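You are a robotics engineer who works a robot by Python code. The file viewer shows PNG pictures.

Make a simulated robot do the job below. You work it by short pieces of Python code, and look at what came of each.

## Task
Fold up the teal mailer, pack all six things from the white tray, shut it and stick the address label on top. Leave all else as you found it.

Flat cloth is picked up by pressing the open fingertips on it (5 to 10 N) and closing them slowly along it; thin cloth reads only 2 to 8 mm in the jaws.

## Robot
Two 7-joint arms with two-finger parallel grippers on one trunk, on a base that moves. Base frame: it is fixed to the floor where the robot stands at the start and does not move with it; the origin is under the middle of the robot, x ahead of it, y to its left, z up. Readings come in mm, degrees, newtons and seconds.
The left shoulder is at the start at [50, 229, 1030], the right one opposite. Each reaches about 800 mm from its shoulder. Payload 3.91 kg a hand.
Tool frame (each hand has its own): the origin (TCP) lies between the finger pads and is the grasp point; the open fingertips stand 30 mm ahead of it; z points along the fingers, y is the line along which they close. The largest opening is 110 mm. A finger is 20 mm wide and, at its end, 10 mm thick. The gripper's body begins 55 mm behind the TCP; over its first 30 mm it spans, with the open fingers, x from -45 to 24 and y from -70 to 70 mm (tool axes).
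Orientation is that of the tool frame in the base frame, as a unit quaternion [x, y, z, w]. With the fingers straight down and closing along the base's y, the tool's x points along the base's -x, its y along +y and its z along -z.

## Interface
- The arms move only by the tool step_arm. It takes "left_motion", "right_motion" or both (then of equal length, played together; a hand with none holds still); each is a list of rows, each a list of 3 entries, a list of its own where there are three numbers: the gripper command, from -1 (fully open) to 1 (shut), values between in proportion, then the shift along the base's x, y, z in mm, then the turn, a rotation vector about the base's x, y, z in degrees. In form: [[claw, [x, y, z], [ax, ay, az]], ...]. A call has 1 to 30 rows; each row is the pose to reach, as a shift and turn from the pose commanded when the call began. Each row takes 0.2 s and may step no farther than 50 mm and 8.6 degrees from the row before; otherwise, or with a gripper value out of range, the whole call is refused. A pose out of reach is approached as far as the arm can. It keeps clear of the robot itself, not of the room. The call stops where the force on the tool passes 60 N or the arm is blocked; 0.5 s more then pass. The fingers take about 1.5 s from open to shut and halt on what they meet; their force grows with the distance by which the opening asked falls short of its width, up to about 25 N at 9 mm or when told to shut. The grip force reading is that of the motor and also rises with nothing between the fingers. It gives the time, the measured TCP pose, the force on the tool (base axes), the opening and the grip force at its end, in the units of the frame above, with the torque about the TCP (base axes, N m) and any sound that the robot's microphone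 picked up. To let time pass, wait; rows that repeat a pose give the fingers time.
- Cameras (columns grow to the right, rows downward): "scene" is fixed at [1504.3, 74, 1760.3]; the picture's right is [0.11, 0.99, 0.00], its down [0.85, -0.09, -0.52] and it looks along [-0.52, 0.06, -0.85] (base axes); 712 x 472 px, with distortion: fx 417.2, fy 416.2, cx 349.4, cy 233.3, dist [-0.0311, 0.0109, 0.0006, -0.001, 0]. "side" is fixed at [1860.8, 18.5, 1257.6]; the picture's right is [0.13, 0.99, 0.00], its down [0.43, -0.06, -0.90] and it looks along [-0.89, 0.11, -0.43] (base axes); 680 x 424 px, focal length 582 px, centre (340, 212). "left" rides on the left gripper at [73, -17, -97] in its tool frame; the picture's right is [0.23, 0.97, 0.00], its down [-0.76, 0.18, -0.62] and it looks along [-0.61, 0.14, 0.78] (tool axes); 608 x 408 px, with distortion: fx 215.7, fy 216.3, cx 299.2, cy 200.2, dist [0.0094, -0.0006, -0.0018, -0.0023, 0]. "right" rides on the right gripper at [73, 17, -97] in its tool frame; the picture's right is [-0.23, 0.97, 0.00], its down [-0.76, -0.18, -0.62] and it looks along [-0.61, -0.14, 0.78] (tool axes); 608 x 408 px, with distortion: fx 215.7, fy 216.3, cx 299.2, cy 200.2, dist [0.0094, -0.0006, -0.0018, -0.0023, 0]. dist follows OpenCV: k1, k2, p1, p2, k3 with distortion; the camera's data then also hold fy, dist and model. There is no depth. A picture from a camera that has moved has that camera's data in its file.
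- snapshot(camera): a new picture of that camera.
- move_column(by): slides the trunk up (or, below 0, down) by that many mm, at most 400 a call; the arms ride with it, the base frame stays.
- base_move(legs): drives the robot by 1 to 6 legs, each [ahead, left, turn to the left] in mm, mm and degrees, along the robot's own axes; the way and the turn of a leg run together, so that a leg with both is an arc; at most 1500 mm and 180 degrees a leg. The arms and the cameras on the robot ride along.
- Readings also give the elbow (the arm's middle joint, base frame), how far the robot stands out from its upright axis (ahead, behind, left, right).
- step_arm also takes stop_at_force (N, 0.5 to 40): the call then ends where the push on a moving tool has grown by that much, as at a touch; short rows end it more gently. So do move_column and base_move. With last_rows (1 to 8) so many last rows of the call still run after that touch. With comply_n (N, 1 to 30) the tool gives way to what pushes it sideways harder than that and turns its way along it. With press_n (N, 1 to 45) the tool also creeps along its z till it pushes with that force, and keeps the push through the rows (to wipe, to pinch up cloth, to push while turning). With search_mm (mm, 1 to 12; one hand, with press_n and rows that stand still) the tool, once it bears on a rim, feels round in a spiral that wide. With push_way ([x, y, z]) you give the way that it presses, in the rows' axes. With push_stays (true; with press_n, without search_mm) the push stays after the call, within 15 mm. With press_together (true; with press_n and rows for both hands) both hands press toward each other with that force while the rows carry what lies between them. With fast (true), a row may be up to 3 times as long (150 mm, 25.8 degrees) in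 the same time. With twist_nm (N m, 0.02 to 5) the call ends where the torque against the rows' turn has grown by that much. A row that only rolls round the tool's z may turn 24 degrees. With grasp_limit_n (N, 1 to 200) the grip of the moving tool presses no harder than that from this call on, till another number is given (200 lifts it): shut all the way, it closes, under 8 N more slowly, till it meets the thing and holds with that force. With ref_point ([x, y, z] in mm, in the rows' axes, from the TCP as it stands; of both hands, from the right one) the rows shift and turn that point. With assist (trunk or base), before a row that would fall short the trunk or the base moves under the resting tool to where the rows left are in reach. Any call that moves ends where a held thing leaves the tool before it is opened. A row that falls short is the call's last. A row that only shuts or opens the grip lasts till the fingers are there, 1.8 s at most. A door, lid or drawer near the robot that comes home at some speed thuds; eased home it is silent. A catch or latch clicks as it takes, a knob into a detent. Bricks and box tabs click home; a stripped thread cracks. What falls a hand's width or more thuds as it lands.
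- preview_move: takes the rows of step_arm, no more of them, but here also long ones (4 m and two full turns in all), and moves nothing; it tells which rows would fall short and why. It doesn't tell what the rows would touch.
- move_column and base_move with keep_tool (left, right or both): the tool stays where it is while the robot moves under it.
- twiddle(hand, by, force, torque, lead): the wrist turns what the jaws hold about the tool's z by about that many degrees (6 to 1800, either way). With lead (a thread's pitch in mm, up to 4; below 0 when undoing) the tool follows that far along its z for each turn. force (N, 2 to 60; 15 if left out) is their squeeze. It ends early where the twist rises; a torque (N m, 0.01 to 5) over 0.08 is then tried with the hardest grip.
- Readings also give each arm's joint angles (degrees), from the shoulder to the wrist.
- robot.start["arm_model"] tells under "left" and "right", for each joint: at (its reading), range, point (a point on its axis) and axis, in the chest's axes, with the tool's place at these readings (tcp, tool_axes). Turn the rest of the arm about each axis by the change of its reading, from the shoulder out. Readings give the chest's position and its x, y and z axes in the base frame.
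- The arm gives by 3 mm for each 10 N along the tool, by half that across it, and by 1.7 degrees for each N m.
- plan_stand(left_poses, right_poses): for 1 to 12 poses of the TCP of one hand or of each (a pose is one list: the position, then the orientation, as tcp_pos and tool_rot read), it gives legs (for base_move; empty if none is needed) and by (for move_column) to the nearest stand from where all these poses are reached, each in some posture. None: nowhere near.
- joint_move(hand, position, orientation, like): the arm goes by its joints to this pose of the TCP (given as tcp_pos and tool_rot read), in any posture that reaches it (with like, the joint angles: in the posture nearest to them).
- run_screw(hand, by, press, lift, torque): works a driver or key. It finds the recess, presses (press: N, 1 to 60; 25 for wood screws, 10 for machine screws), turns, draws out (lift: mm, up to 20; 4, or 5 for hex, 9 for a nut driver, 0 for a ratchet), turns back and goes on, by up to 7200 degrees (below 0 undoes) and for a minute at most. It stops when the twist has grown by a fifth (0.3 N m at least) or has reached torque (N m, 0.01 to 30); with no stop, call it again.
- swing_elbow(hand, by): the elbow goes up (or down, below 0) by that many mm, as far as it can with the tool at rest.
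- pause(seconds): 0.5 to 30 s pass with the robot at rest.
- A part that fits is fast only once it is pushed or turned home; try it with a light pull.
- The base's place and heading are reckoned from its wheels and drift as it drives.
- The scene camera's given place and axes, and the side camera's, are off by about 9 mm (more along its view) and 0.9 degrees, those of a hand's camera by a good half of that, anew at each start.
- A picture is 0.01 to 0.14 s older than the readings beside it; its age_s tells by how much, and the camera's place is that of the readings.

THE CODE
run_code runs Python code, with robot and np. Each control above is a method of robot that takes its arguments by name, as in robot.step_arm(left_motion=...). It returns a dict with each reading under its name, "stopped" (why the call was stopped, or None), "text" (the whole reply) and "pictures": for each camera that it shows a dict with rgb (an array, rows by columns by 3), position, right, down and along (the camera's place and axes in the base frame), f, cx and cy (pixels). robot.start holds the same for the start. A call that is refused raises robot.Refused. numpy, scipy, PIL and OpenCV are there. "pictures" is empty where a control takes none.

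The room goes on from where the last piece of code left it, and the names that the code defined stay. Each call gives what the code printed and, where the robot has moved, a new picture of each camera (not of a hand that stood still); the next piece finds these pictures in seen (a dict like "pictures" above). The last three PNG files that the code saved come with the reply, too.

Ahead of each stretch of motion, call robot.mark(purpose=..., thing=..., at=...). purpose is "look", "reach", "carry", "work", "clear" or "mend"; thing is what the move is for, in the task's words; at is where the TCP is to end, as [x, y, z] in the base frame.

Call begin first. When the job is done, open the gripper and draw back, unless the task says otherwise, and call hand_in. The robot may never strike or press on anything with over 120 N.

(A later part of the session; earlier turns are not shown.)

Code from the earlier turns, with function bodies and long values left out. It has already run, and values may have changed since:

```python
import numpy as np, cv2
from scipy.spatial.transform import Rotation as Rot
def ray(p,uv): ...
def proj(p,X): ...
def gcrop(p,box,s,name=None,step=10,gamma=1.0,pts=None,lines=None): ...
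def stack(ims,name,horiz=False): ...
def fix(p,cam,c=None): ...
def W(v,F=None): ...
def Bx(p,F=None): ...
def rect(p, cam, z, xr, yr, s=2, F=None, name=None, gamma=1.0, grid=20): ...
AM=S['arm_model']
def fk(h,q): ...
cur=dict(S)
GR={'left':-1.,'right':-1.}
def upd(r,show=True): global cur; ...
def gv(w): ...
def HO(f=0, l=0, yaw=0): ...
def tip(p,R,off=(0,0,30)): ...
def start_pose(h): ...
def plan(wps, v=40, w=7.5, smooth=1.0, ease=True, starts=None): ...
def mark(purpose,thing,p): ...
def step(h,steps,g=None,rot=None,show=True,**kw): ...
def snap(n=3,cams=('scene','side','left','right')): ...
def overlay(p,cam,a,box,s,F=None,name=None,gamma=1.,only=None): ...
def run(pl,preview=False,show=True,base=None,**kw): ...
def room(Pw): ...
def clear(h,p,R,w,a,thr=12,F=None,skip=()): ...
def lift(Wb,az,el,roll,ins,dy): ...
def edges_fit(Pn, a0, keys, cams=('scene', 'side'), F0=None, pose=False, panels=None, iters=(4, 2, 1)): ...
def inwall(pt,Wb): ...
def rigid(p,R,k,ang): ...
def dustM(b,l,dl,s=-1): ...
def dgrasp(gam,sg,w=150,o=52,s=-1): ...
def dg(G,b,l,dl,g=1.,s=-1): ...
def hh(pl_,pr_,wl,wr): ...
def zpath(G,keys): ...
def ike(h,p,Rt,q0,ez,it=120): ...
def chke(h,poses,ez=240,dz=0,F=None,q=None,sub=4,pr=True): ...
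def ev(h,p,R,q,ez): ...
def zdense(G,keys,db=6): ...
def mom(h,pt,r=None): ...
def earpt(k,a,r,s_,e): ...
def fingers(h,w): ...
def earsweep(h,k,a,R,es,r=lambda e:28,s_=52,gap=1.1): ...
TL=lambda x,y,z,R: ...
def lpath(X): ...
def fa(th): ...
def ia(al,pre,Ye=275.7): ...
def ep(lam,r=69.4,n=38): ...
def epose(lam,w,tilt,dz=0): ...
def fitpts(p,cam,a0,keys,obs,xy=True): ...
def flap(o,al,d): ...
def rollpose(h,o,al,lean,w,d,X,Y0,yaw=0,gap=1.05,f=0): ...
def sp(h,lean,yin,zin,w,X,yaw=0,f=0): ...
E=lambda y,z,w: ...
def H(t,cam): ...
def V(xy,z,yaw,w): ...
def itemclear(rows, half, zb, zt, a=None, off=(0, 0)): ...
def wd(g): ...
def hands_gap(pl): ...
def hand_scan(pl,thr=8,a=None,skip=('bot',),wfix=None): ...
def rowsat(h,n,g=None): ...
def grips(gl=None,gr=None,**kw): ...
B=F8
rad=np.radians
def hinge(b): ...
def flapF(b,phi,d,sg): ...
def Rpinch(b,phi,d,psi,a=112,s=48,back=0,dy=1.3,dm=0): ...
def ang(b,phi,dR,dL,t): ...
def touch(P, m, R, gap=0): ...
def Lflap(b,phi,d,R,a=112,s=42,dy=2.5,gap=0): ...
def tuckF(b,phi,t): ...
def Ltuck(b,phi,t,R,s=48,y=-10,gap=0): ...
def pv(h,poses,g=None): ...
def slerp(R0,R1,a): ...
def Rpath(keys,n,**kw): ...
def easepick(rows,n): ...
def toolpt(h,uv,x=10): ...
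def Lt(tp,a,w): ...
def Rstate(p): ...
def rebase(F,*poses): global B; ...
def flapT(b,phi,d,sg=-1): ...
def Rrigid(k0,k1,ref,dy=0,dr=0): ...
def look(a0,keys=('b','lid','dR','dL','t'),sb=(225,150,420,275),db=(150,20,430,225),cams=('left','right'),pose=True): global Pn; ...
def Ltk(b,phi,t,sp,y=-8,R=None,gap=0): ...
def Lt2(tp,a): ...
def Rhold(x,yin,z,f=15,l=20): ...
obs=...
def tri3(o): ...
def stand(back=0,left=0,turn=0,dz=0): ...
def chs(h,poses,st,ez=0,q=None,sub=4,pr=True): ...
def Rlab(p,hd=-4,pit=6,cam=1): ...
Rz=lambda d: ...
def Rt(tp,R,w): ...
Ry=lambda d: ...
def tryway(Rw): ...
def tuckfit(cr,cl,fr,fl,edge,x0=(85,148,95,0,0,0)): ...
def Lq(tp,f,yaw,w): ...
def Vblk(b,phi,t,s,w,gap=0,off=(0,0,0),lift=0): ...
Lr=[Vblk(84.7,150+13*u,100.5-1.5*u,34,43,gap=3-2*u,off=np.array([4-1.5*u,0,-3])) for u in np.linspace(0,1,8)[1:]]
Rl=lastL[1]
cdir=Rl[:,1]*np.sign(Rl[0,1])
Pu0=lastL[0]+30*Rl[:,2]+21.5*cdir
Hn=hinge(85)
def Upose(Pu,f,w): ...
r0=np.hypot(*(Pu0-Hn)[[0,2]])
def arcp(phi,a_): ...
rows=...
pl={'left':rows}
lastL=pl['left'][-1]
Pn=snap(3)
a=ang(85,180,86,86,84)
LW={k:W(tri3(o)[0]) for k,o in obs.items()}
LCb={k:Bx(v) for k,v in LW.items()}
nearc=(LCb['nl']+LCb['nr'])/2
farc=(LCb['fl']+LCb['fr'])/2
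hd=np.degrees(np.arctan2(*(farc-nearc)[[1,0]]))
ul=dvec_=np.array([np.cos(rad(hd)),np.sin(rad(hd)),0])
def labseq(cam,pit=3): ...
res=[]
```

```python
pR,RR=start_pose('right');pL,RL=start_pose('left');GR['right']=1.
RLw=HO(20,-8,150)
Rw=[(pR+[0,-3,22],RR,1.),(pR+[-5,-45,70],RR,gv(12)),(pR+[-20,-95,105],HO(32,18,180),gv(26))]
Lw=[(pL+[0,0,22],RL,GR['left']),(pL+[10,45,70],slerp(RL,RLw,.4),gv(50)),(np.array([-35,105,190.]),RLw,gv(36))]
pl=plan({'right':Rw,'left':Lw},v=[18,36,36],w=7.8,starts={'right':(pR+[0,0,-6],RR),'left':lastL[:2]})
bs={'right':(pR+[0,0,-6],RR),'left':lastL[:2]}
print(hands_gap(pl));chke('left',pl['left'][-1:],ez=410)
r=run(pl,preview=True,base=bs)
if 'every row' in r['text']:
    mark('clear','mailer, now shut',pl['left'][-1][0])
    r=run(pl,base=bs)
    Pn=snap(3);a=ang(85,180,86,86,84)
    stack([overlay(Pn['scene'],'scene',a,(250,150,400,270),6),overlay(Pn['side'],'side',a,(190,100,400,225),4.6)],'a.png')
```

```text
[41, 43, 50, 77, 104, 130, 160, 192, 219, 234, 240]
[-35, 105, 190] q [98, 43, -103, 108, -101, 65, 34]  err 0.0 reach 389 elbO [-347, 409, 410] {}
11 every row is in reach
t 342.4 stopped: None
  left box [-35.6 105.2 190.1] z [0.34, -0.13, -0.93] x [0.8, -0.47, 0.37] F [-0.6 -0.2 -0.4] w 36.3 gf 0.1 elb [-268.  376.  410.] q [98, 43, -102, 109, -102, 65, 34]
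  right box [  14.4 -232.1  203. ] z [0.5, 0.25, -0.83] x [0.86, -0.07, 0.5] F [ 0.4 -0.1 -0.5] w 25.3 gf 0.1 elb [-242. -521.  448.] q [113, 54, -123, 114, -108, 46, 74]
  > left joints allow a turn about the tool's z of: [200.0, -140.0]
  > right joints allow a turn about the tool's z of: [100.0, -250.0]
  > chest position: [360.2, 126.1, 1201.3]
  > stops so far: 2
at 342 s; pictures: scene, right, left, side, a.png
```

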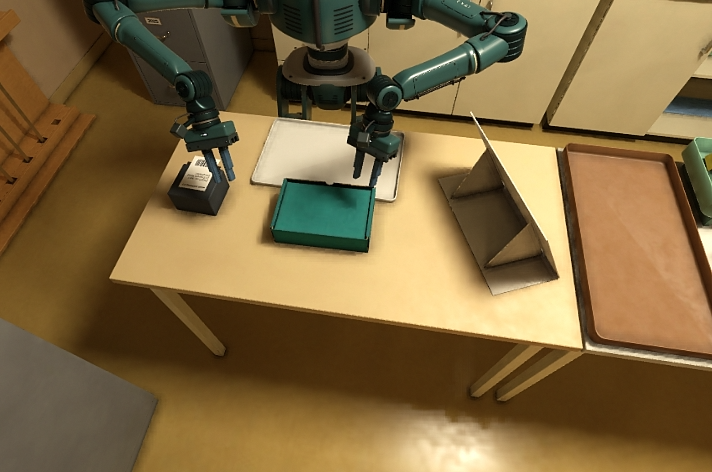

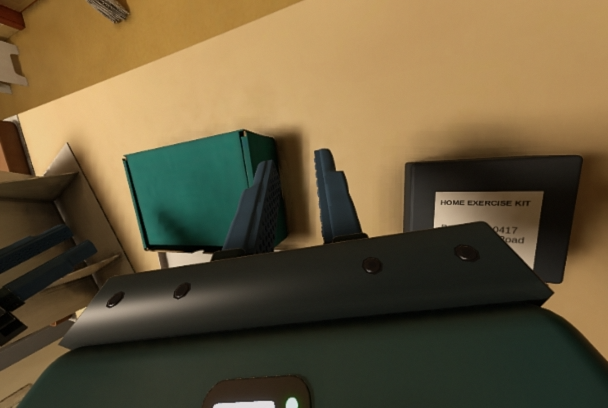

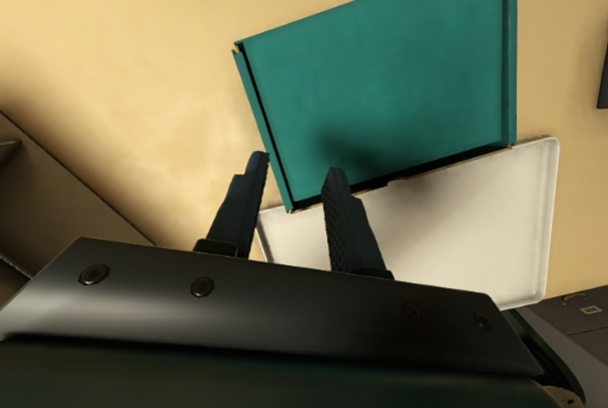

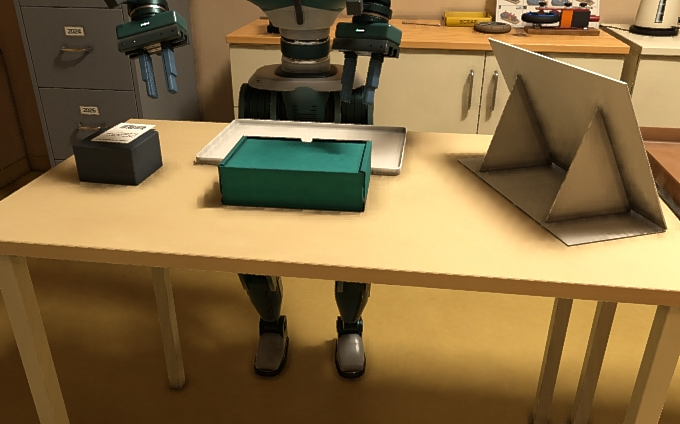

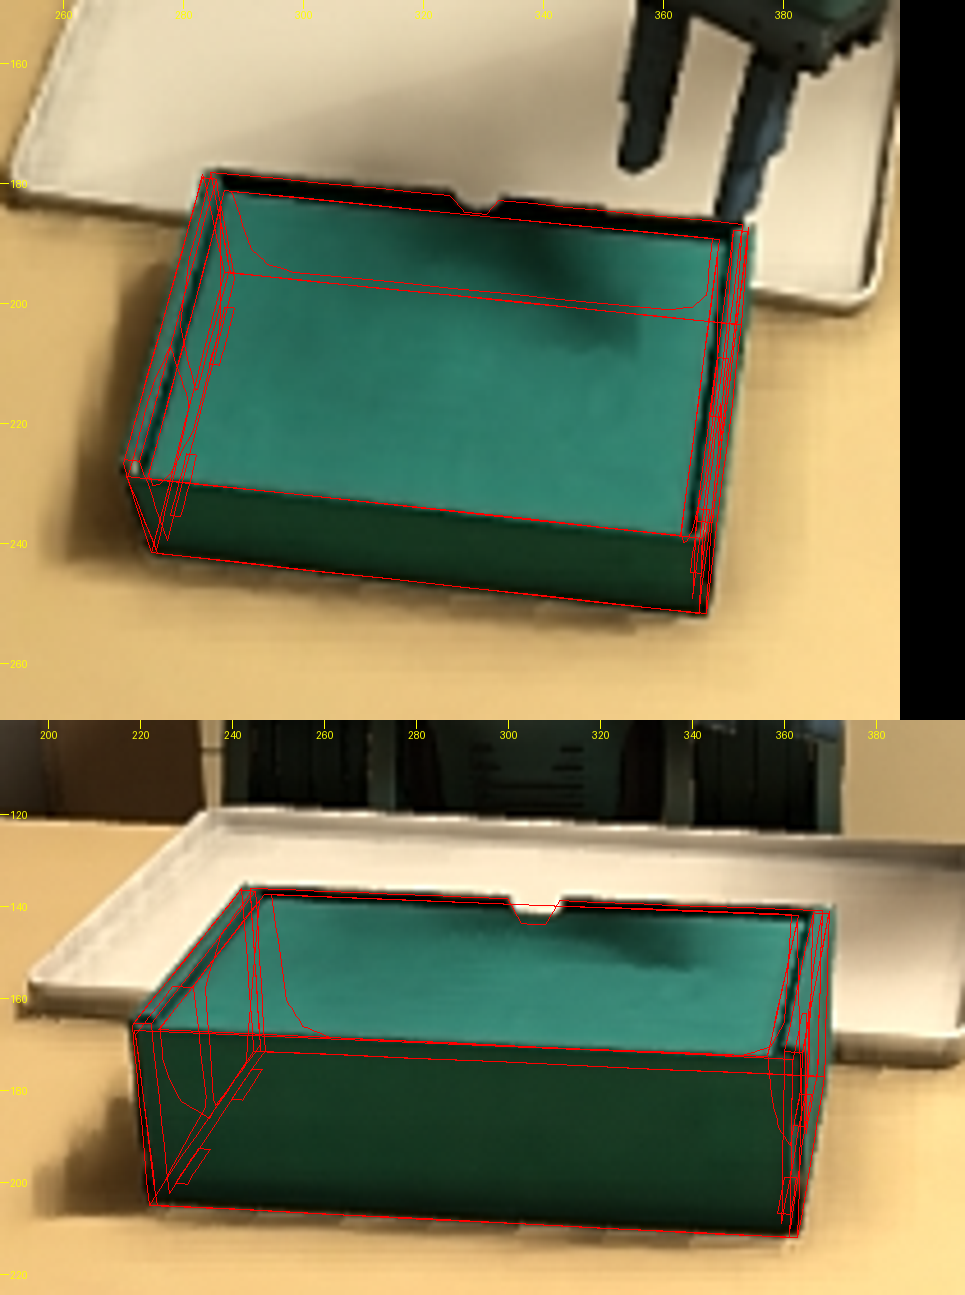

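```python
P_shut=Pn
tp=np.r_[(nearc+17*ul)[:2],75.5];pre=Rlab(tp-62*ul+[0,0,14],hd,6,-1)
mark('reach','address label',pre[0])
r=upd(robot.base_move(legs=[[-100,0,0]]));print(cur['robot x, y, heading'])
st=stand();q0=np.array(cur['right_joint angles'])
def sweep(q0,q1,w=25):
    ch,Rch=stand()
    for u in np.linspace(0,1,11):
        x,R,pts,_=fk('right',q0+(q1-q0)*u);p=Bx(ch+Rch@x);Rb=B['R'].T@Rch@R
        rm=room(np.r_[np.linspace(ch+Rch@pts[3],ch+Rch@pts[5],10)])
        print(round(u,1),(p+30*Rb[:,2]).round(),'wrist',Bx(ch+Rch@pts[5]).round(),clear('right',p,Rb,w,ang(85,180,86,86,84),thr=35),{k:round(v.min()) for k,v in rm.items() if v.min()<80})
for ez in (-60,-130):
    q1,o=chs('right',[pre],st,ez=ez,q=[38,62,-90,112,-51,-73,30]);sweep(q0,q1)
```

```text
t 343.9 stopped: None
  left box [-134.    96.6  189.3] z [0.35, -0.13, -0.93] x [0.8, -0.47, 0.37] F [0.1 0.3 0.3] w 36.3 gf 0.0 elb [-365.  369.  409.] q [98, 43, -102, 109, -102, 65, 34]
  right box [ -85.  -241.   204.3] z [0.5, 0.26, -0.83] x [0.86, -0.07, 0.5] F [ 0.1  0.4 -0.1] w 25.3 gf 0.1 elb [-337. -529.  448.] q [113, 54, -123, 114, -108, 46, 74]
  > chest position: [262.9, 140.6, 1201.4]
  > stops so far: 2
[261.6, 136.5, -8.6]
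   r [-203, -346, 93] q [75, 58, -144, 126, -44, -97, 42] !! err 0.0 reach 311 elb [-360, -547, 321] {}
0.0 [ -70. -234.  179.] wrist [-180. -290.  361.] [] {}
0.1 [-101. -188.  154.] wrist [-189. -293.  326.] [] {}
0.2 [-128. -152.  144.] wrist [-201. -297.  292.] [] {}
0.3 [-146. -127.  145.] wrist [-217. -300.  260.] [] {}
0.4 [-153. -117.  150.] wrist [-235. -305.  231.] [] {}
0.5 [-150. -123.  155.] wrist [-257. -309.  203.] [] {}
0.6 [-142. -145.  153.] wrist [-280. -314.  179.] [] {}
0.7 [-134. -181.  143.] wrist [-306. -318.  158.] [] {}
0.8 [-134. -230.  127.] wrist [-333. -323.  139.] [] {}
0.9 [-146. -288.  107.] wrist [-362. -328.  124.] [('fp', 'lblock', 16.2)] {}
1.0 [-173. -349.   89.] wrist [-391. -334.  112.] [] {}
   r [-203, -346, 93] q [11, 68, -69, 126, -57, -74, 23]  err 0.0 reach 311 elb [-489, -582, 252] {}
0.0 [ -70. -234.  179.] wrist [-180. -290.  361.] [] {}
0.1 [-104. -177.  153.] wrist [-190. -287.  323.] [] {}
0.2 [-133. -132.  146.] wrist [-203. -286.  287.] [] {}
0.3 [-153. -104.  151.] wrist [-220. -287.  254.] [] {}
0.4 [-160.  -94.  163.] wrist [-239. -290.  224.] [] {}
0.5 [-157. -102.  171.] wrist [-261. -295.  197.] [] {}
0.6 [-147. -128.  172.] wrist [-284. -300.  173.] [] {}
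0.7 [-139. -169.  163.] wrist [-310. -308.  153.] [] {}
0.8 [-137. -223.  143.] wrist [-336. -316.  136.] [] {}
0.9 [-147. -284.  117.] wrist [-363. -324.  123.] [('fp', 'lblock', 23.1)] {}
1.0 [-173. -349.   89.] wrist [-391. -334.  112.] [] {}
at 344 s; pictures: scene, right, left, side
```

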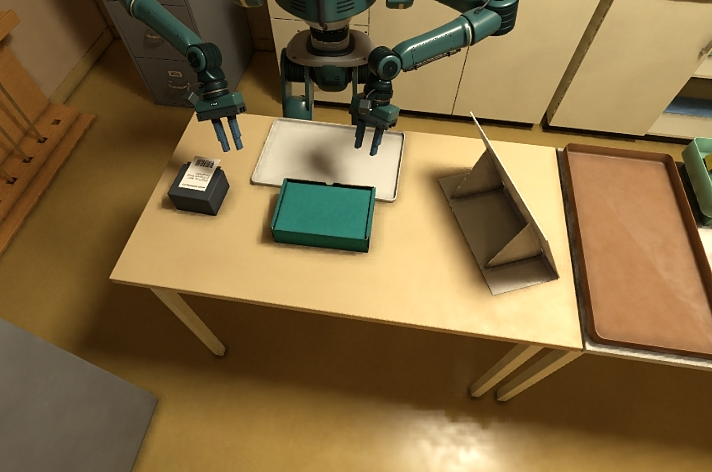

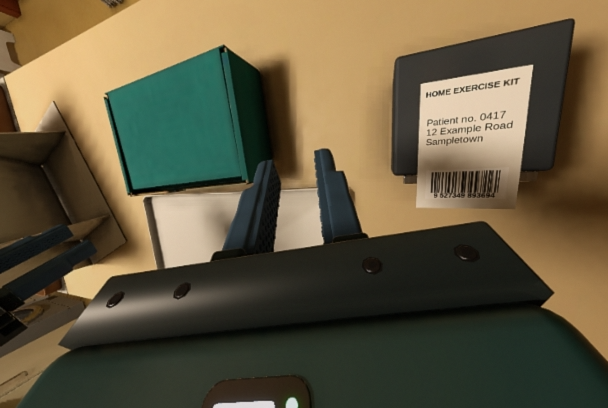

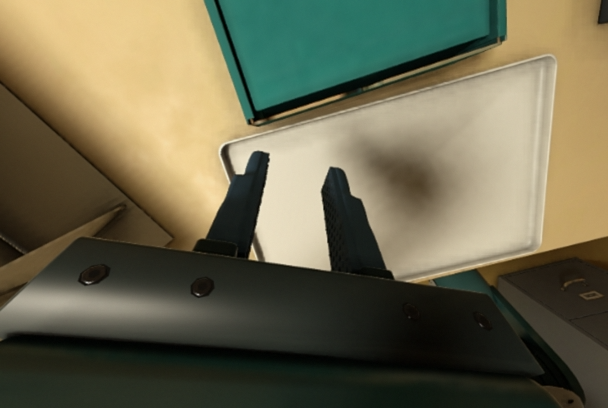

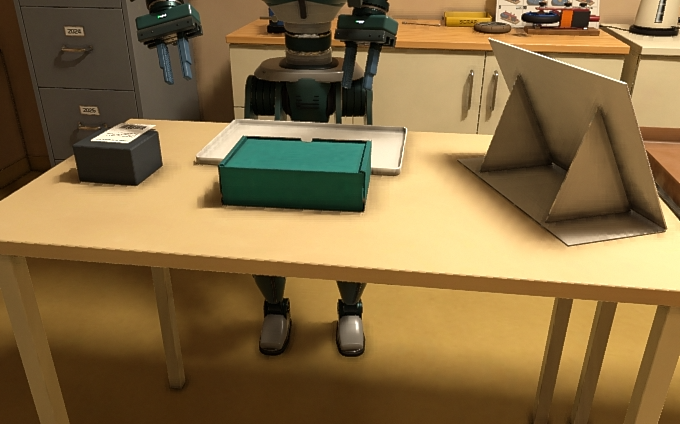

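```python
Pn=snap(4)
a=ang(85,181.3,86,86,84)
stack([rect(Pn['right'],'right',75.5,(-150,30),(-430,-280),s=5),overlay(Pn['right'],'right',a,(90,30,290,210),4,gamma=.7,only=('o','s','lid','f','b'))],'a.png',True)
overlay(Pn['left'],'left',a,(190,0,530,140),3.5,name='b.png',gamma=.7,only=('o','s','lid','f','b'))
```

```text
at 344 s; pictures: a.png, b.png
```

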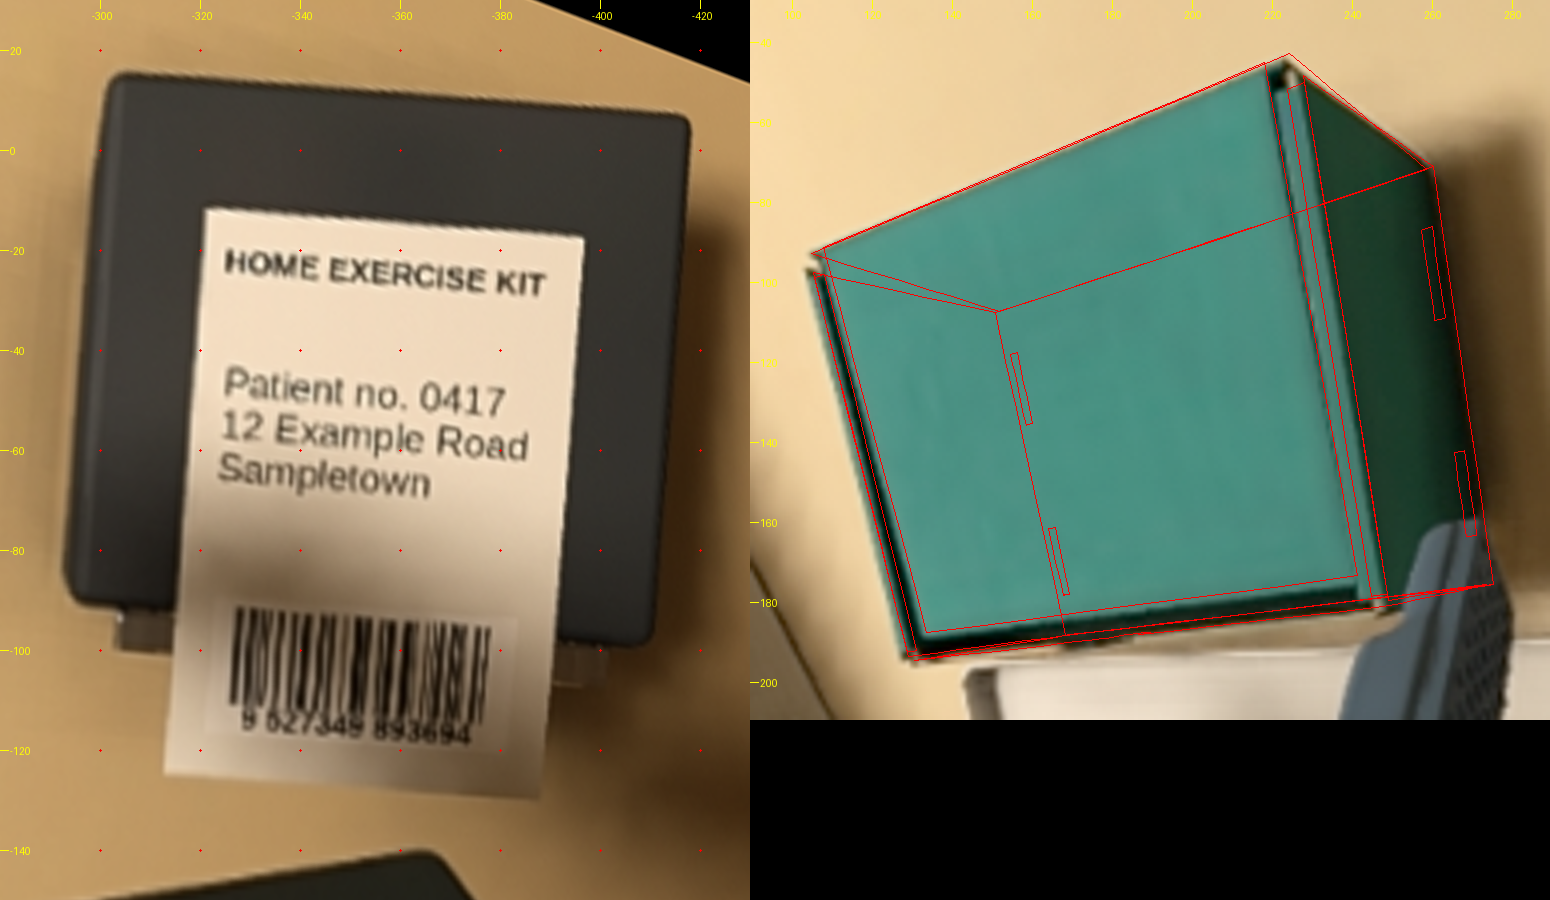

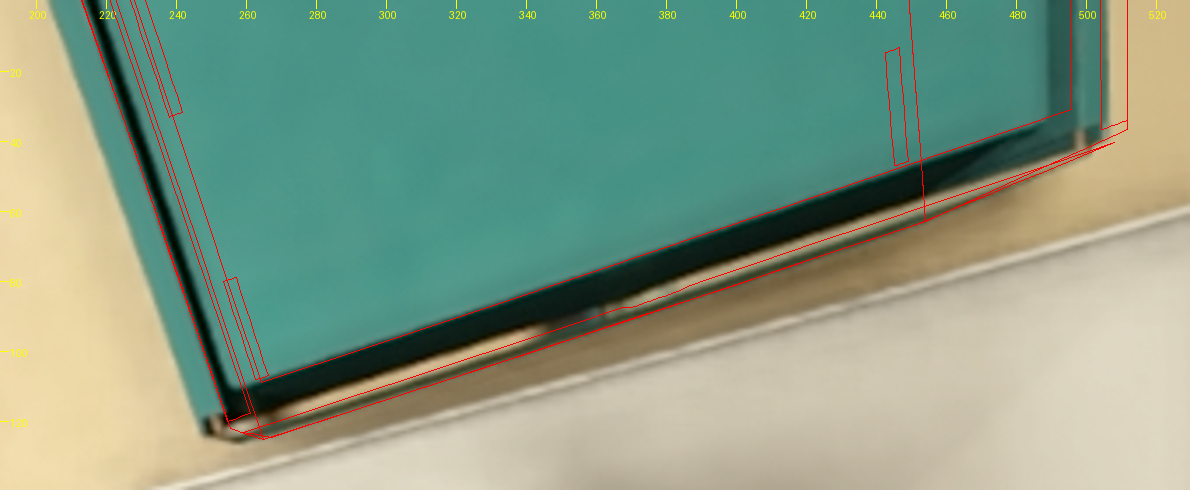

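```python
nearc=np.array([-127.2,-350.4,75.5]);hd=-4.0;ul=np.array([np.cos(rad(hd)),np.sin(rad(hd)),0])
tp=nearc+18*ul;pre=Rlab(tp-66*ul+[0,0,30],hd,8,-1)
q1,o=chs('right',[pre],stand(),ez=-105,q=[38,62,-90,112,-51,-73,30]);sweep(np.array(cur['right_joint angles']),q1)
mark('reach','address label',pre[0])
r=upd(robot.joint_move(hand='right',position=W(pre[0]).tolist(),orientation=Rot.from_matrix(B['R']@pre[1]).as_quat().tolist(),like=q1.round(1).tolist()))
Pn=snap(3)
gcrop(Pn['right'],(150,0,450,300),3.2,'a.png',gamma=.7,step=20)
```

```text
r [-205, -345, 110] q [26, 71, -84, 131, -52, -78, 23]  err 0.0 reach 290 elb [-467, -587, 277] {}
0.0 [ -70. -234.  179.] wrist [-180. -290.  361.] [] {}
0.1 [-105. -180.  155.] wrist [-191. -290.  325.] [] {}
0.2 [-136. -138.  149.] wrist [-206. -291.  291.] [] {}
0.3 [-156. -111.  157.] wrist [-224. -293.  260.] [] {}
0.4 [-164. -102.  170.] wrist [-244. -297.  232.] [] {}
0.5 [-161. -110.  180.] wrist [-266. -301.  208.] [] {}
0.6 [-151. -135.  183.] wrist [-289. -306.  187.] [] {}
0.7 [-143. -175.  175.] wrist [-314. -312.  169.] [] {}
0.8 [-140. -226.  157.] wrist [-340. -319.  155.] [] {}
0.9 [-150. -285.  132.] wrist [-366. -325.  144.] [] {}
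1.0 [-175. -347.  105.] wrist [-392. -332.  136.] [] {}
t 347.4 stopped: None
  left box [-134.1   96.5  189. ] z [0.34, -0.13, -0.93] x [0.8, -0.47, 0.36] F [0.6 0.  0.1] w 36.3 gf 0.0 elb [-366.  368.  410.] q [98, 43, -102, 109, -102, 65, 34]
  right box [-205.3 -345.9  109.9] z [0.99, -0.07, -0.14] x [-0.06, -1.0, 0.01] F [1.  0.1 0.2] w 25.3 gf 0.0 elb [-468. -587.  277.] q [24, 72, -81, 131, -52, -77, 23]
  > chest position: [262.9, 140.6, 1201.4]
  > stops so far: 2
at 347 s; pictures: scene, right, side, a.png
```

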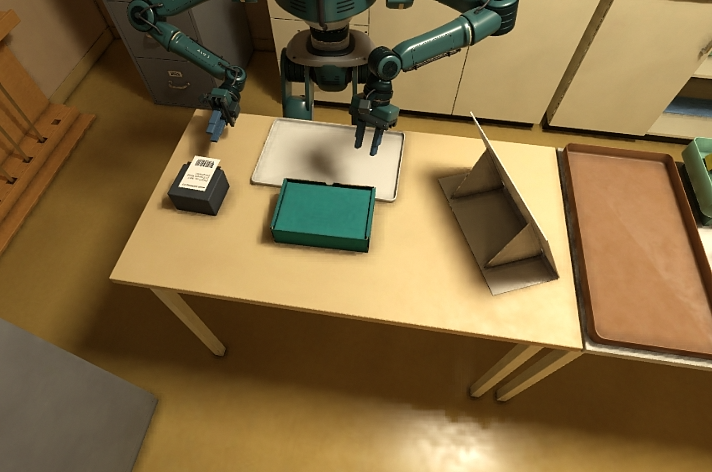

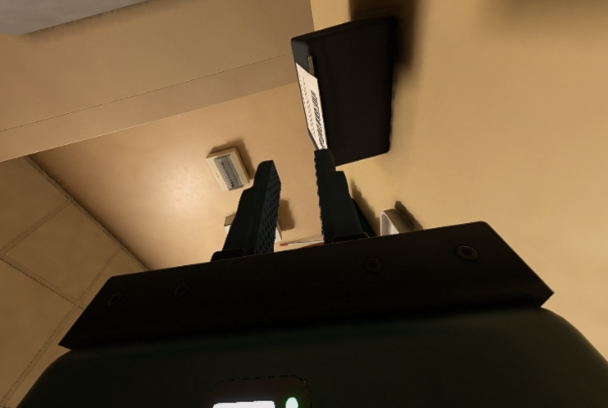

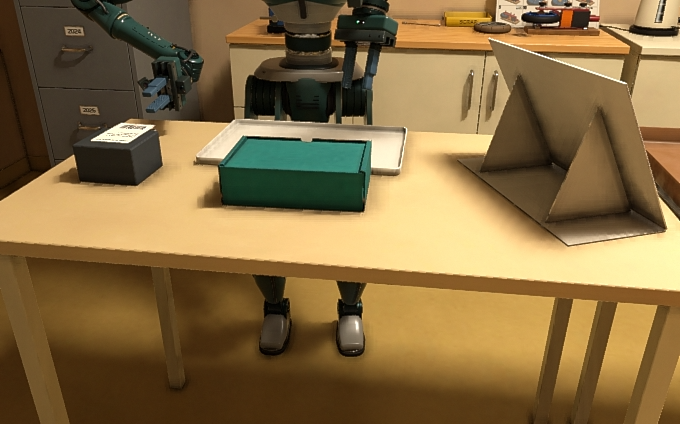

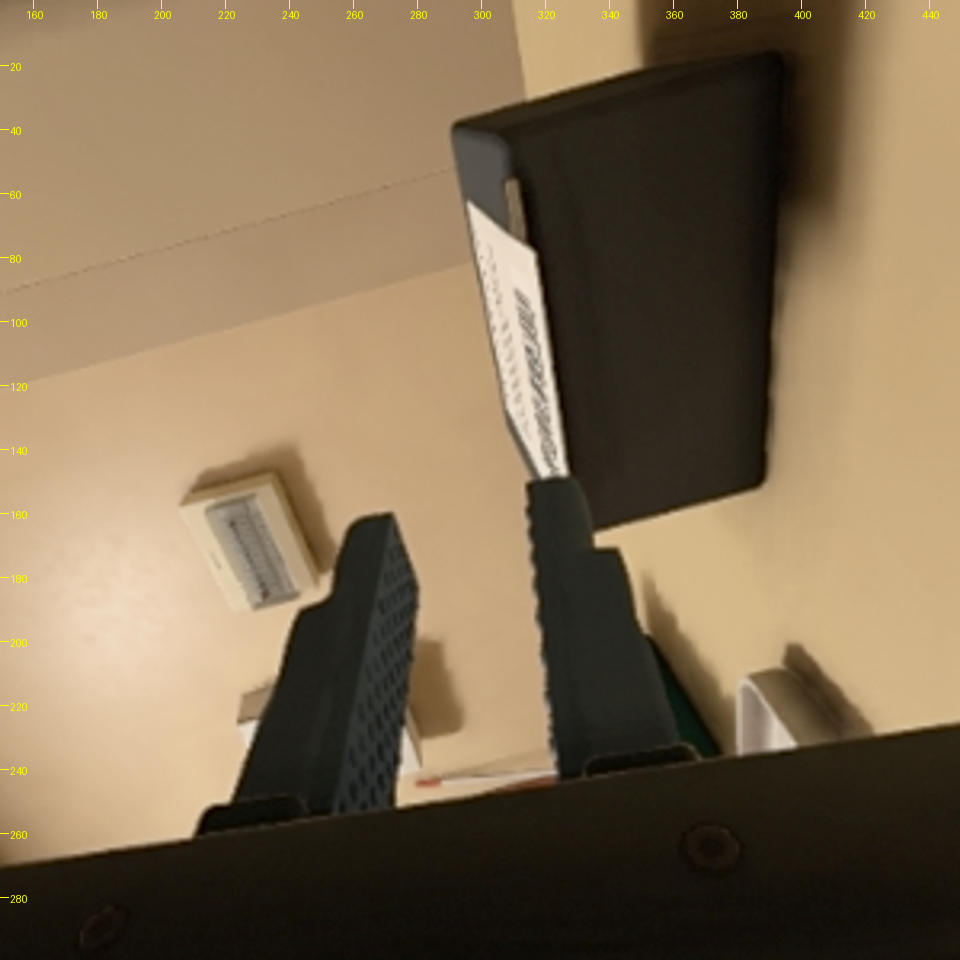

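```python
q=fix(Pn['right'],'right')
for nm,p0,uv in(('nr',[-129.8,-388,75.5],(317,77.5)),('fr',[-17.3,-396.8,75.5],(295.5,62)),('lip',[-107.3,-401,75.5],(311.5,55.5))):
    o,v=ray(q,uv);o=Bx(o);v=B['R'].T@v;k=(np.array(p0)-o)[:2]@v[:2]/(v[:2]@v[:2]);print(nm,(o+k*v).round(1),proj(q,W(np.array([p0])))[0].round(1))
g=Rlab(tp,hd,1,-1)
seq=[Rlab(tp-40*ul+[0,0,3],hd,2,-1),g,Rlab(tp-40*ul+[0,0,12],hd,1,-1),Rlab(tp+[-40,40,50],hd,1,-1),Rlab([-80,-170,130],-1,3,-1),Rlab([-31,0,118],0,7,-1),Rlab([-31,0,90],0,8,-1),Rlab([-75,0,97],0,8,-1)]
r=run({'right':[(p,R,gv(20)) for p,R,_ in seq]},preview=True)
print([clear('right',p,R,20,ang(85,181,86,86,84),thr=18) for p,R,_ in seq])
print([hh(start_pose('left'),s[:2],36,3) for s in seq])
chs('right',seq,stand(),ez=-105);
```

```text
nr [-129.8 -388.3   75. ] [316.4  78.2]
fr [ -17.3 -396.9   76.4] [296.3  61.9]
lip [-107.3 -401.3   72.5] [307.9  57.1]
8 every row is in reach
[[('fp', 'lblock', 13.1), ('fm', 'lblock', 17.7)], [('fp', 'lblock', -20.5), ('fm', 'lblock', 9.5), ('rail', 'table', 17.0)], [('fp', 'lblock', 13.0)], [], [], [], [('fp', 'f', 0.1), ('fp', 'lid', 0.0), ('fp', 't', 0.0), ('rail', 'tray', 16.4)], [('fp', 'f', 3.7), ('fp', 'lid', 9.5), ('fp', 't', 8.9)]]
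[np.float64(374.5), np.float64(373.8), np.float64(371.7), np.float64(324.4), np.float64(188.2), np.float64(23.7), np.float64(38.1), np.float64(41.9)]
   r [-179, -347, 80] q [50, 63, -114, 119, -54, -87, 36]  err 0.0 reach 345 elb [-407, -563, 276] {'table': 86}
   r [-139, -350, 76] q [54, 61, -113, 112, -51, -83, 38]  err 0.0 reach 373 elb [-392, -554, 276] {'table': 79}
   r [-179, -347, 88] q [49, 64, -111, 120, -55, -86, 35]  err 0.0 reach 341 elb [-413, -566, 276] {}
   r [-179, -310, 126] q [52, 62, -110, 127, -50, -90, 26]  err 0.0 reach 308 elb [-397, -557, 276] {}
   r [-110, -169, 132] q [69, 33, -116, 113, -28, -96, 25]  err 0.0 reach 370 elb [-282, -434, 276] {}
   r [-61, 0, 122] q [72, 2, -113, 82, -9, -90, 25]  err 0.0 reach 486 elb [-254, -270, 276] {}
   r [-61, 0, 94] q [72, -1, -119, 78, -6, -88, 30]  err 0.0 reach 499 elb [-256, -257, 276] {}
   r [-105, 0, 101] q [72, -1, -119, 87, -6, -97, 30]  err 0.0 reach 470 elb [-256, -259, 276] {}
at 347 s; pictures: scene, side
```

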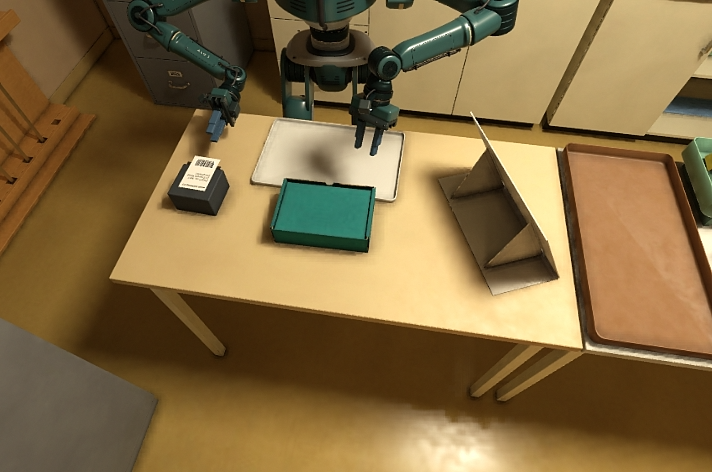

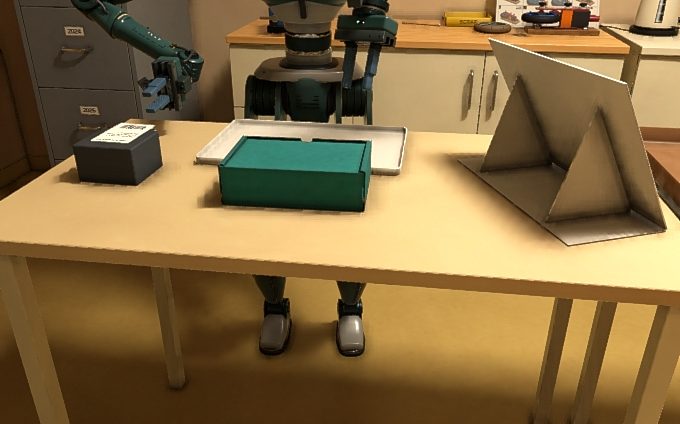

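```python
tp[2]=75.4;g=Rlab(tp,hd,1,-1)
pl=plan({'right':[(Rlab(tp-44*ul+[0,0,4],hd,3,-1)[0],Rlab(tp,hd,3,-1)[1],gv(20)),(g[0]-24*ul,g[1],gv(16)),(g[0],g[1],gv(16))]},v=[22,18,13],smooth=.6)
mark('reach','address label',g[0])
r=run(pl);lastR=pl['right'][-1];print(lastR[0])
Pn=snap(3)
stack([gcrop(Pn['right'],(200,0,420,240),3.6,gamma=.7,step=20),gcrop(Pn['scene'],(165,135,245,215),10,step=10)],'a.png',True)
```

```text
t 349.1 stopped: None
  left box [-134.1   96.5  188.9] z [0.34, -0.13, -0.93] x [0.8, -0.47, 0.36] F [0.6 0.7 0.4] w 36.3 gf 0.0 elb [-366.  368.  410.] q [98, 43, -102, 109, -102, 65, 34]
  right box [-138.7 -348.3   74.1] z [1.0, -0.07, -0.02] x [-0.07, -1.0, -0.0] F [-0.2 -1.  -0.1] w 16.3 gf 0.0 elb [-447. -561.  237.] q [26, 62, -79, 112, -58, -72, 30]
  > right joints allow a turn about the tool's z of: [150.0, -210.0]
  > chest position: [262.9, 140.6, 1201.4]
  > stops so far: 2
[-139.2 -349.6   75.9]
at 349 s; pictures: scene, right, side, a.png
```

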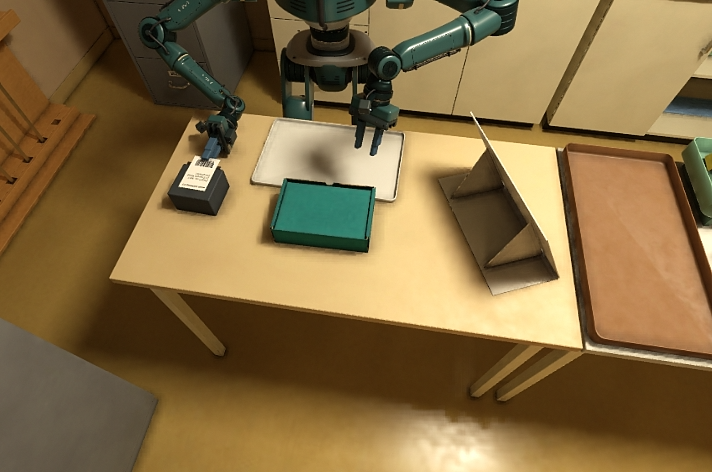

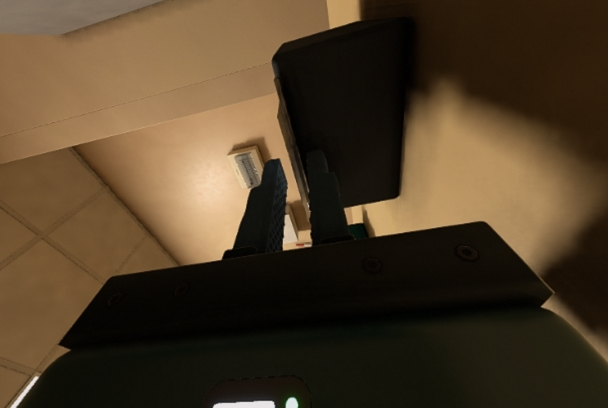

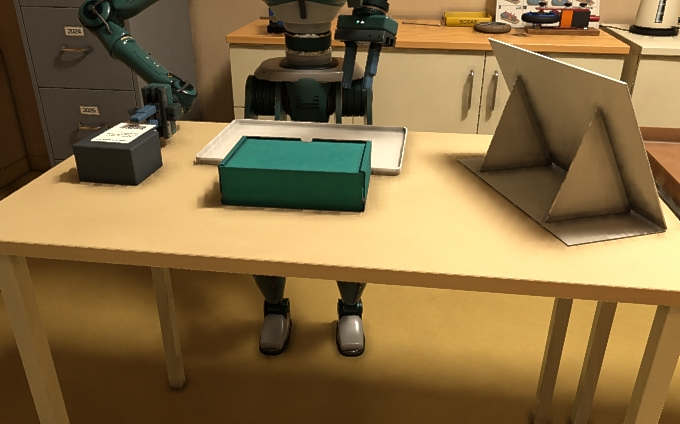

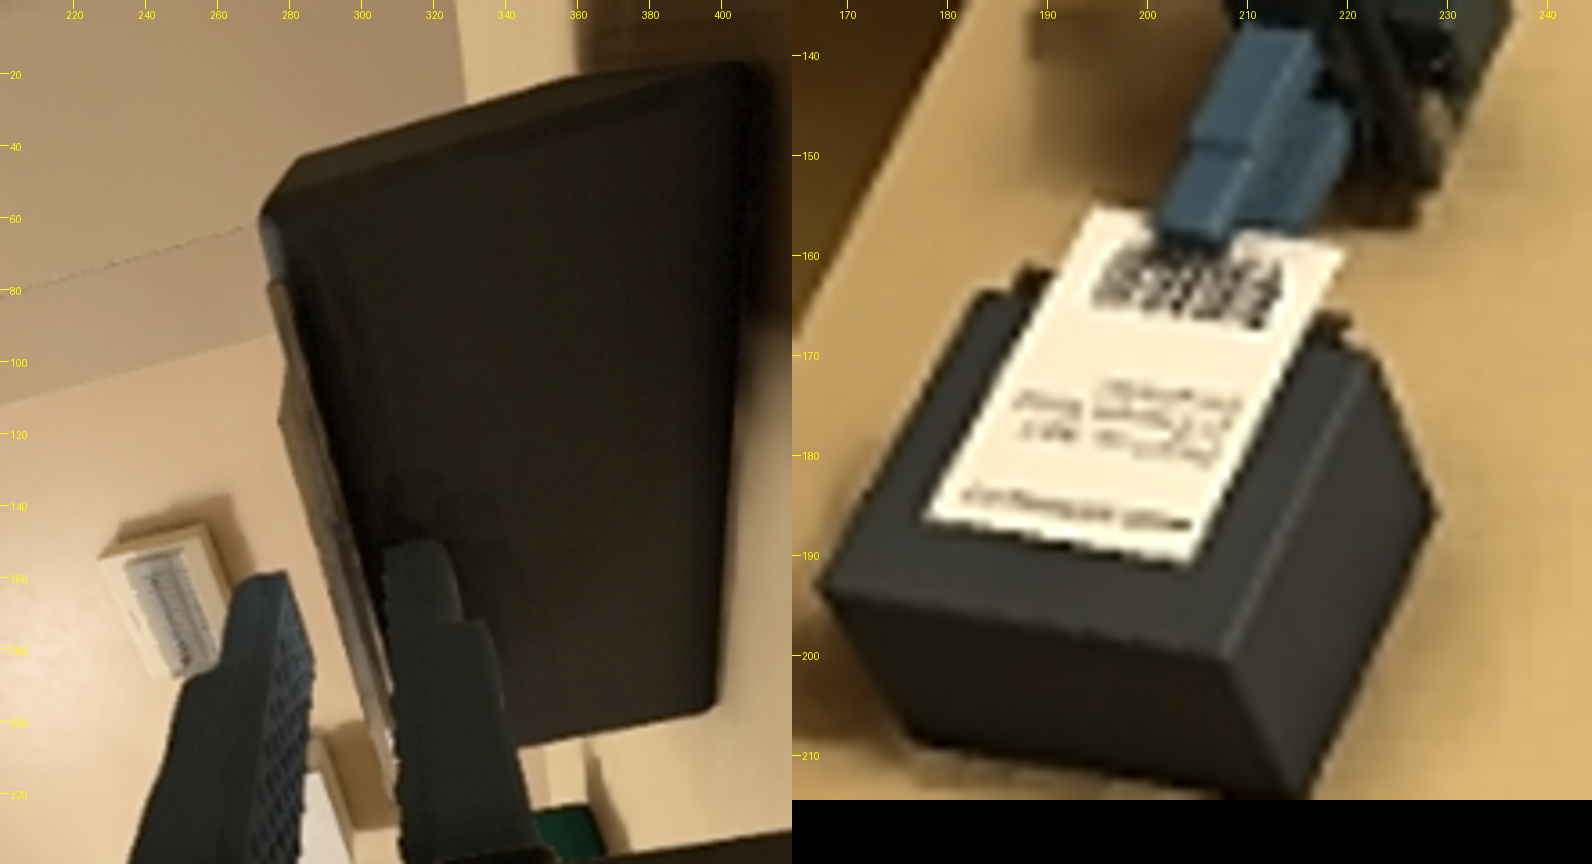

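```python
n1=(lastR[0]+[0.5,-1,1.8],lastR[1],gv(8))
r=run({'right':[n1,(n1[0],n1[1],1.)]},base={'right':lastR[:2]});lastR=(n1[0],n1[1],1.)
mark('carry','address label, off its dispenser',lastR[0]+[-6,0,14])
r=step('right',[(-1,0,3),(-2,0,6),(-3.5,0,10),(-6,0,14)],stop_at_force=7)
Pn=snap(3)
stack([gcrop(Pn['right'],(200,0,420,240),3.6,gamma=.6,step=20),gcrop(Pn['side'],(70,90,190,195),8,step=10)],'a.png',True)
```

```text
t 349.8 stopped: None
  left box [-134.1   96.5  188.9] z [0.34, -0.13, -0.93] x [0.8, -0.47, 0.36] F [-0.5 -0.4  0.5] w 36.3 gf 0.1 elb [-366.  368.  410.] q [98, 43, -102, 109, -102, 65, 34]
  right box [-138.8 -350.    77.8] z [1.0, -0.07, -0.02] x [-0.07, -1.0, -0.0] F [0.2 0.1 0.5] w 0.3 gf 24.4 elb [-447. -564.  236.] q [26, 62, -79, 112, -57, -72, 30]
  > right joints allow a turn about the tool's z of: [150.0, -210.0]
  > chest position: [263.0, 140.6, 1201.4]
  > stops so far: 2
t 351.0 stopped: None
  left box [-134.2   96.4  188.9] z [0.34, -0.13, -0.93] x [0.8, -0.47, 0.36] F [-0.1 -0.3 -0.3] w 36.3 gf 0.0 elb [-366.  368.  410.] q [98, 43, -102, 109, -102, 65, 34]
  right box [-144.6 -351.1   94.1] z [1.0, -0.07, -0.02] x [-0.07, -1.0, -0.0] F [ 0.1 -0.2 -0.2] w 0.2 gf 24.1 elb [-453. -568.  247.] q [26, 64, -78, 116, -56, -72, 29]
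  > right joints allow a turn about the tool's z of: [150.0, -210.0]
  > chest position: [262.9, 140.6, 1201.4]
  > stops so far: 2
at 351 s; pictures: scene, right, side, a.png
```

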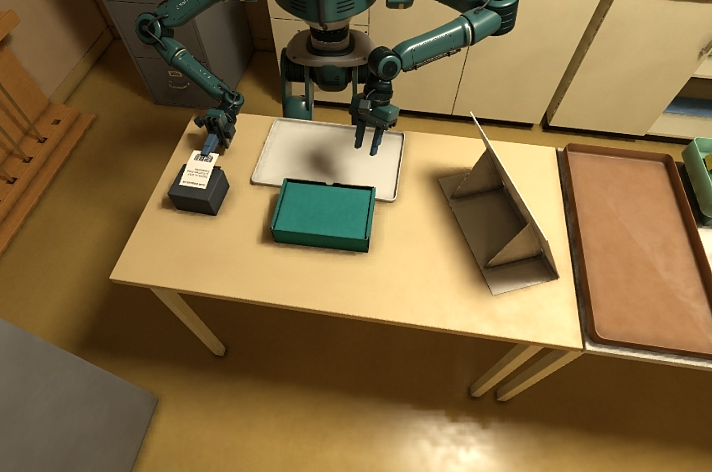

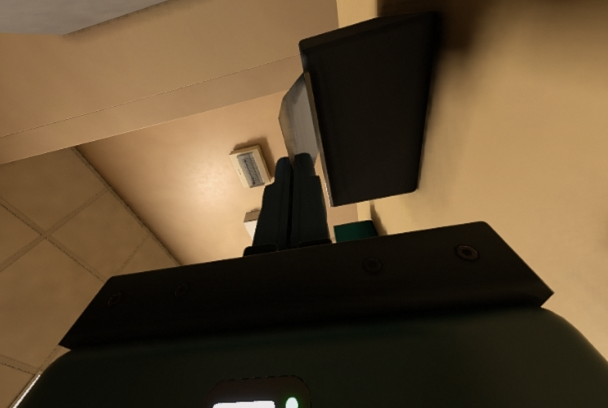

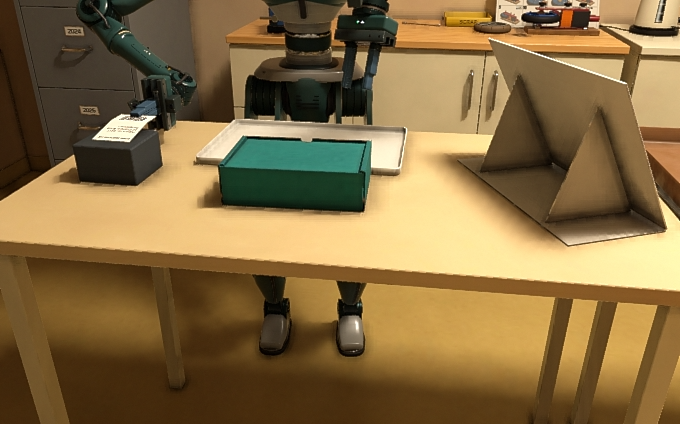

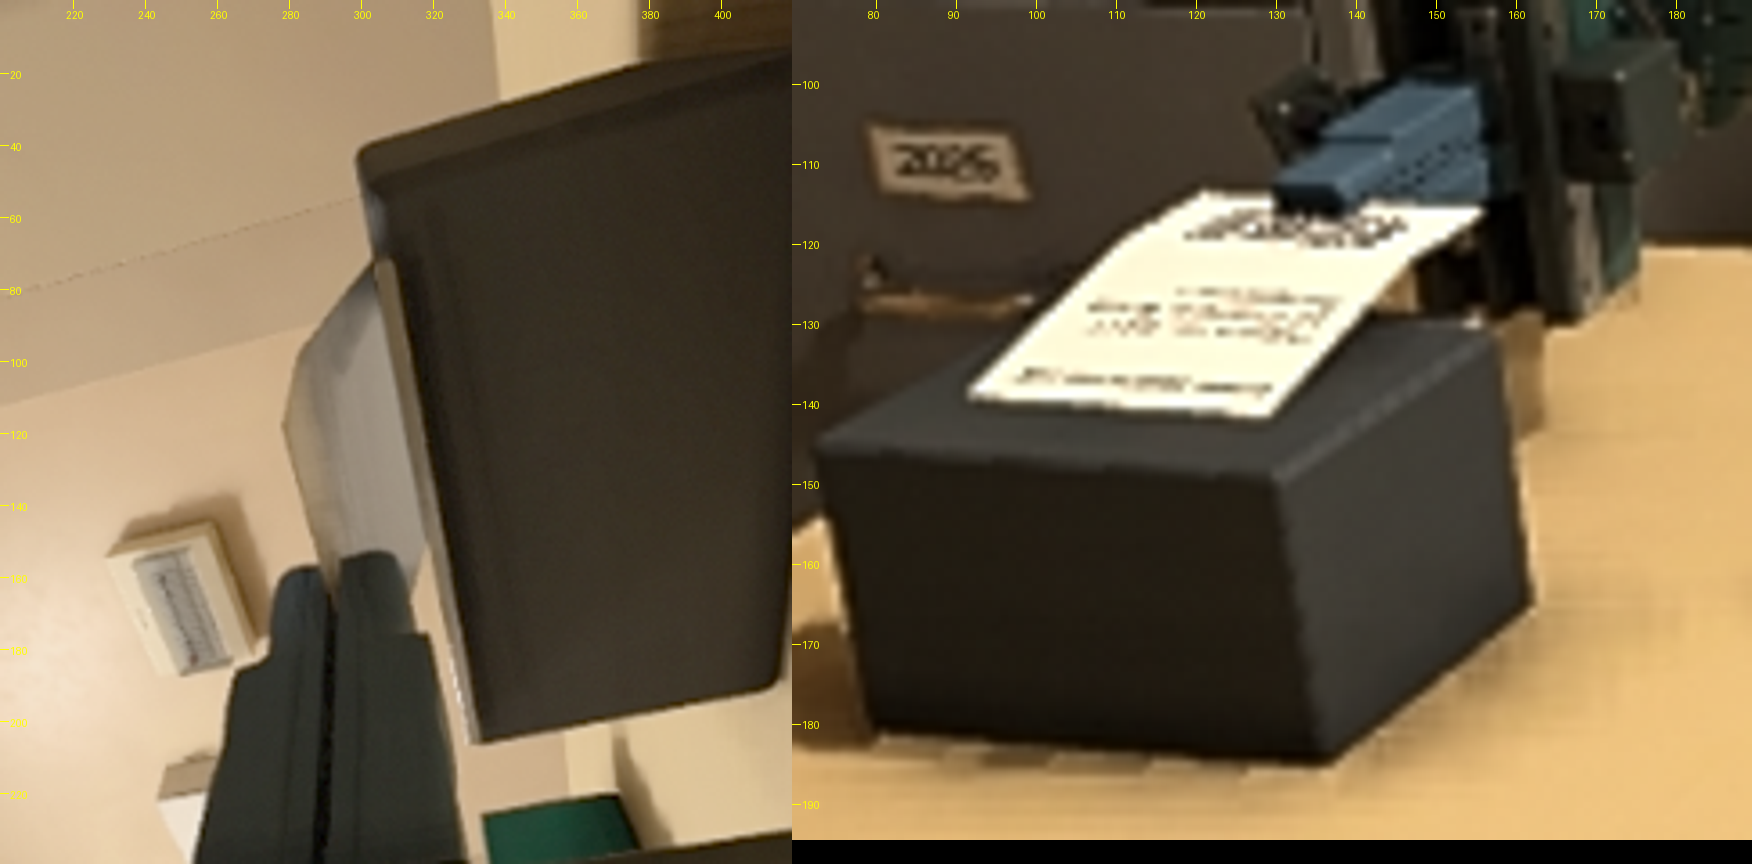

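```python
RLp=HO(24,0,180)
Rw=[Rlab([-112,-343,135],hd,1,-1),Rlab([-75,-180,150],-2,1,-1),Rlab([-42,-25,146],0,1,-1),Rlab([-38,0,132],0,1,-1)]
pL,RL=start_pose('left')
Lw=[(pL+[15,10,0],slerp(RL,RLp,.15),gv(36)),(pL+[85,22,2],slerp(RL,RLp,.6),gv(36)),(tip([35,100,160],RLp),RLp,gv(36)),(tip([42,88,152],RLp),RLp,gv(36))]
pl=plan({'right':Rw,'left':Lw},v=[24,36,36,20])
print(hands_gap(pl));chke('left',pl['left'][-1:],ez=400)
r=run(pl,preview=True)
if 'every row' in r['text']:
    mark('carry','address label, to the lid of the mailer',pl['right'][-1][0])
    r=run(pl);lastR=pl['right'][-1];lastL=pl['left'][-1];print(lastR[0],lastL[0])
    Pn=snap(3);a=ang(85,181.3,86,86,84)
    stack([gcrop(Pn['right'],(200,0,460,260),3.4,gamma=.6,step=20),overlay(Pn['side'],'side',a,(200,70,390,220),4.6,only=('lid',))],'a.png',True)
    gcrop(Pn['left'],(200,60,608,330),3,'b.png',gamma=.8,step=20)
```

```text
[365, 355, 336, 308, 279, 249, 219, 188, 160, 139, 113, 96, 86, 82]
[30, 88, 179] q [95, 18, -105, 63, -97, 62, 44]  err 0.0 reach 542 elbO [-380, 289, 400] {}
14 every row is in reach
t 354.8 stopped: None
  left box [ 30.2  87.9 180.4] z [0.41, -0.0, -0.91] x [0.91, -0.0, 0.41] F [-0.7 -0.6  0.9] w 36.3 gf 0.1 elb [-294.  258.  386.] q [92, 19, -99, 62, -100, 65, 43]
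  right box [-69.7  -0.1 129. ] z [1.0, 0.0, -0.01] x [0.0, -1.0, 0.0] F [0.2 0.8 0.4] w 0.2 gf 23.9 elb [-332. -292.  155.] q [43, 4, -79, 82, -47, -79, 1]
  > left joints allow a turn about the tool's z of: [210.0, -130.0]
  > right joints allow a turn about the tool's z of: [180.0, -220.0]
  > chest position: [262.7, 140.8, 1201.9]
  > stops so far: 2
[-68.    0.  132.5] [ 29.8  88.  179.4]
at 355 s; pictures: scene, right, left, side, a.png, b.png
```

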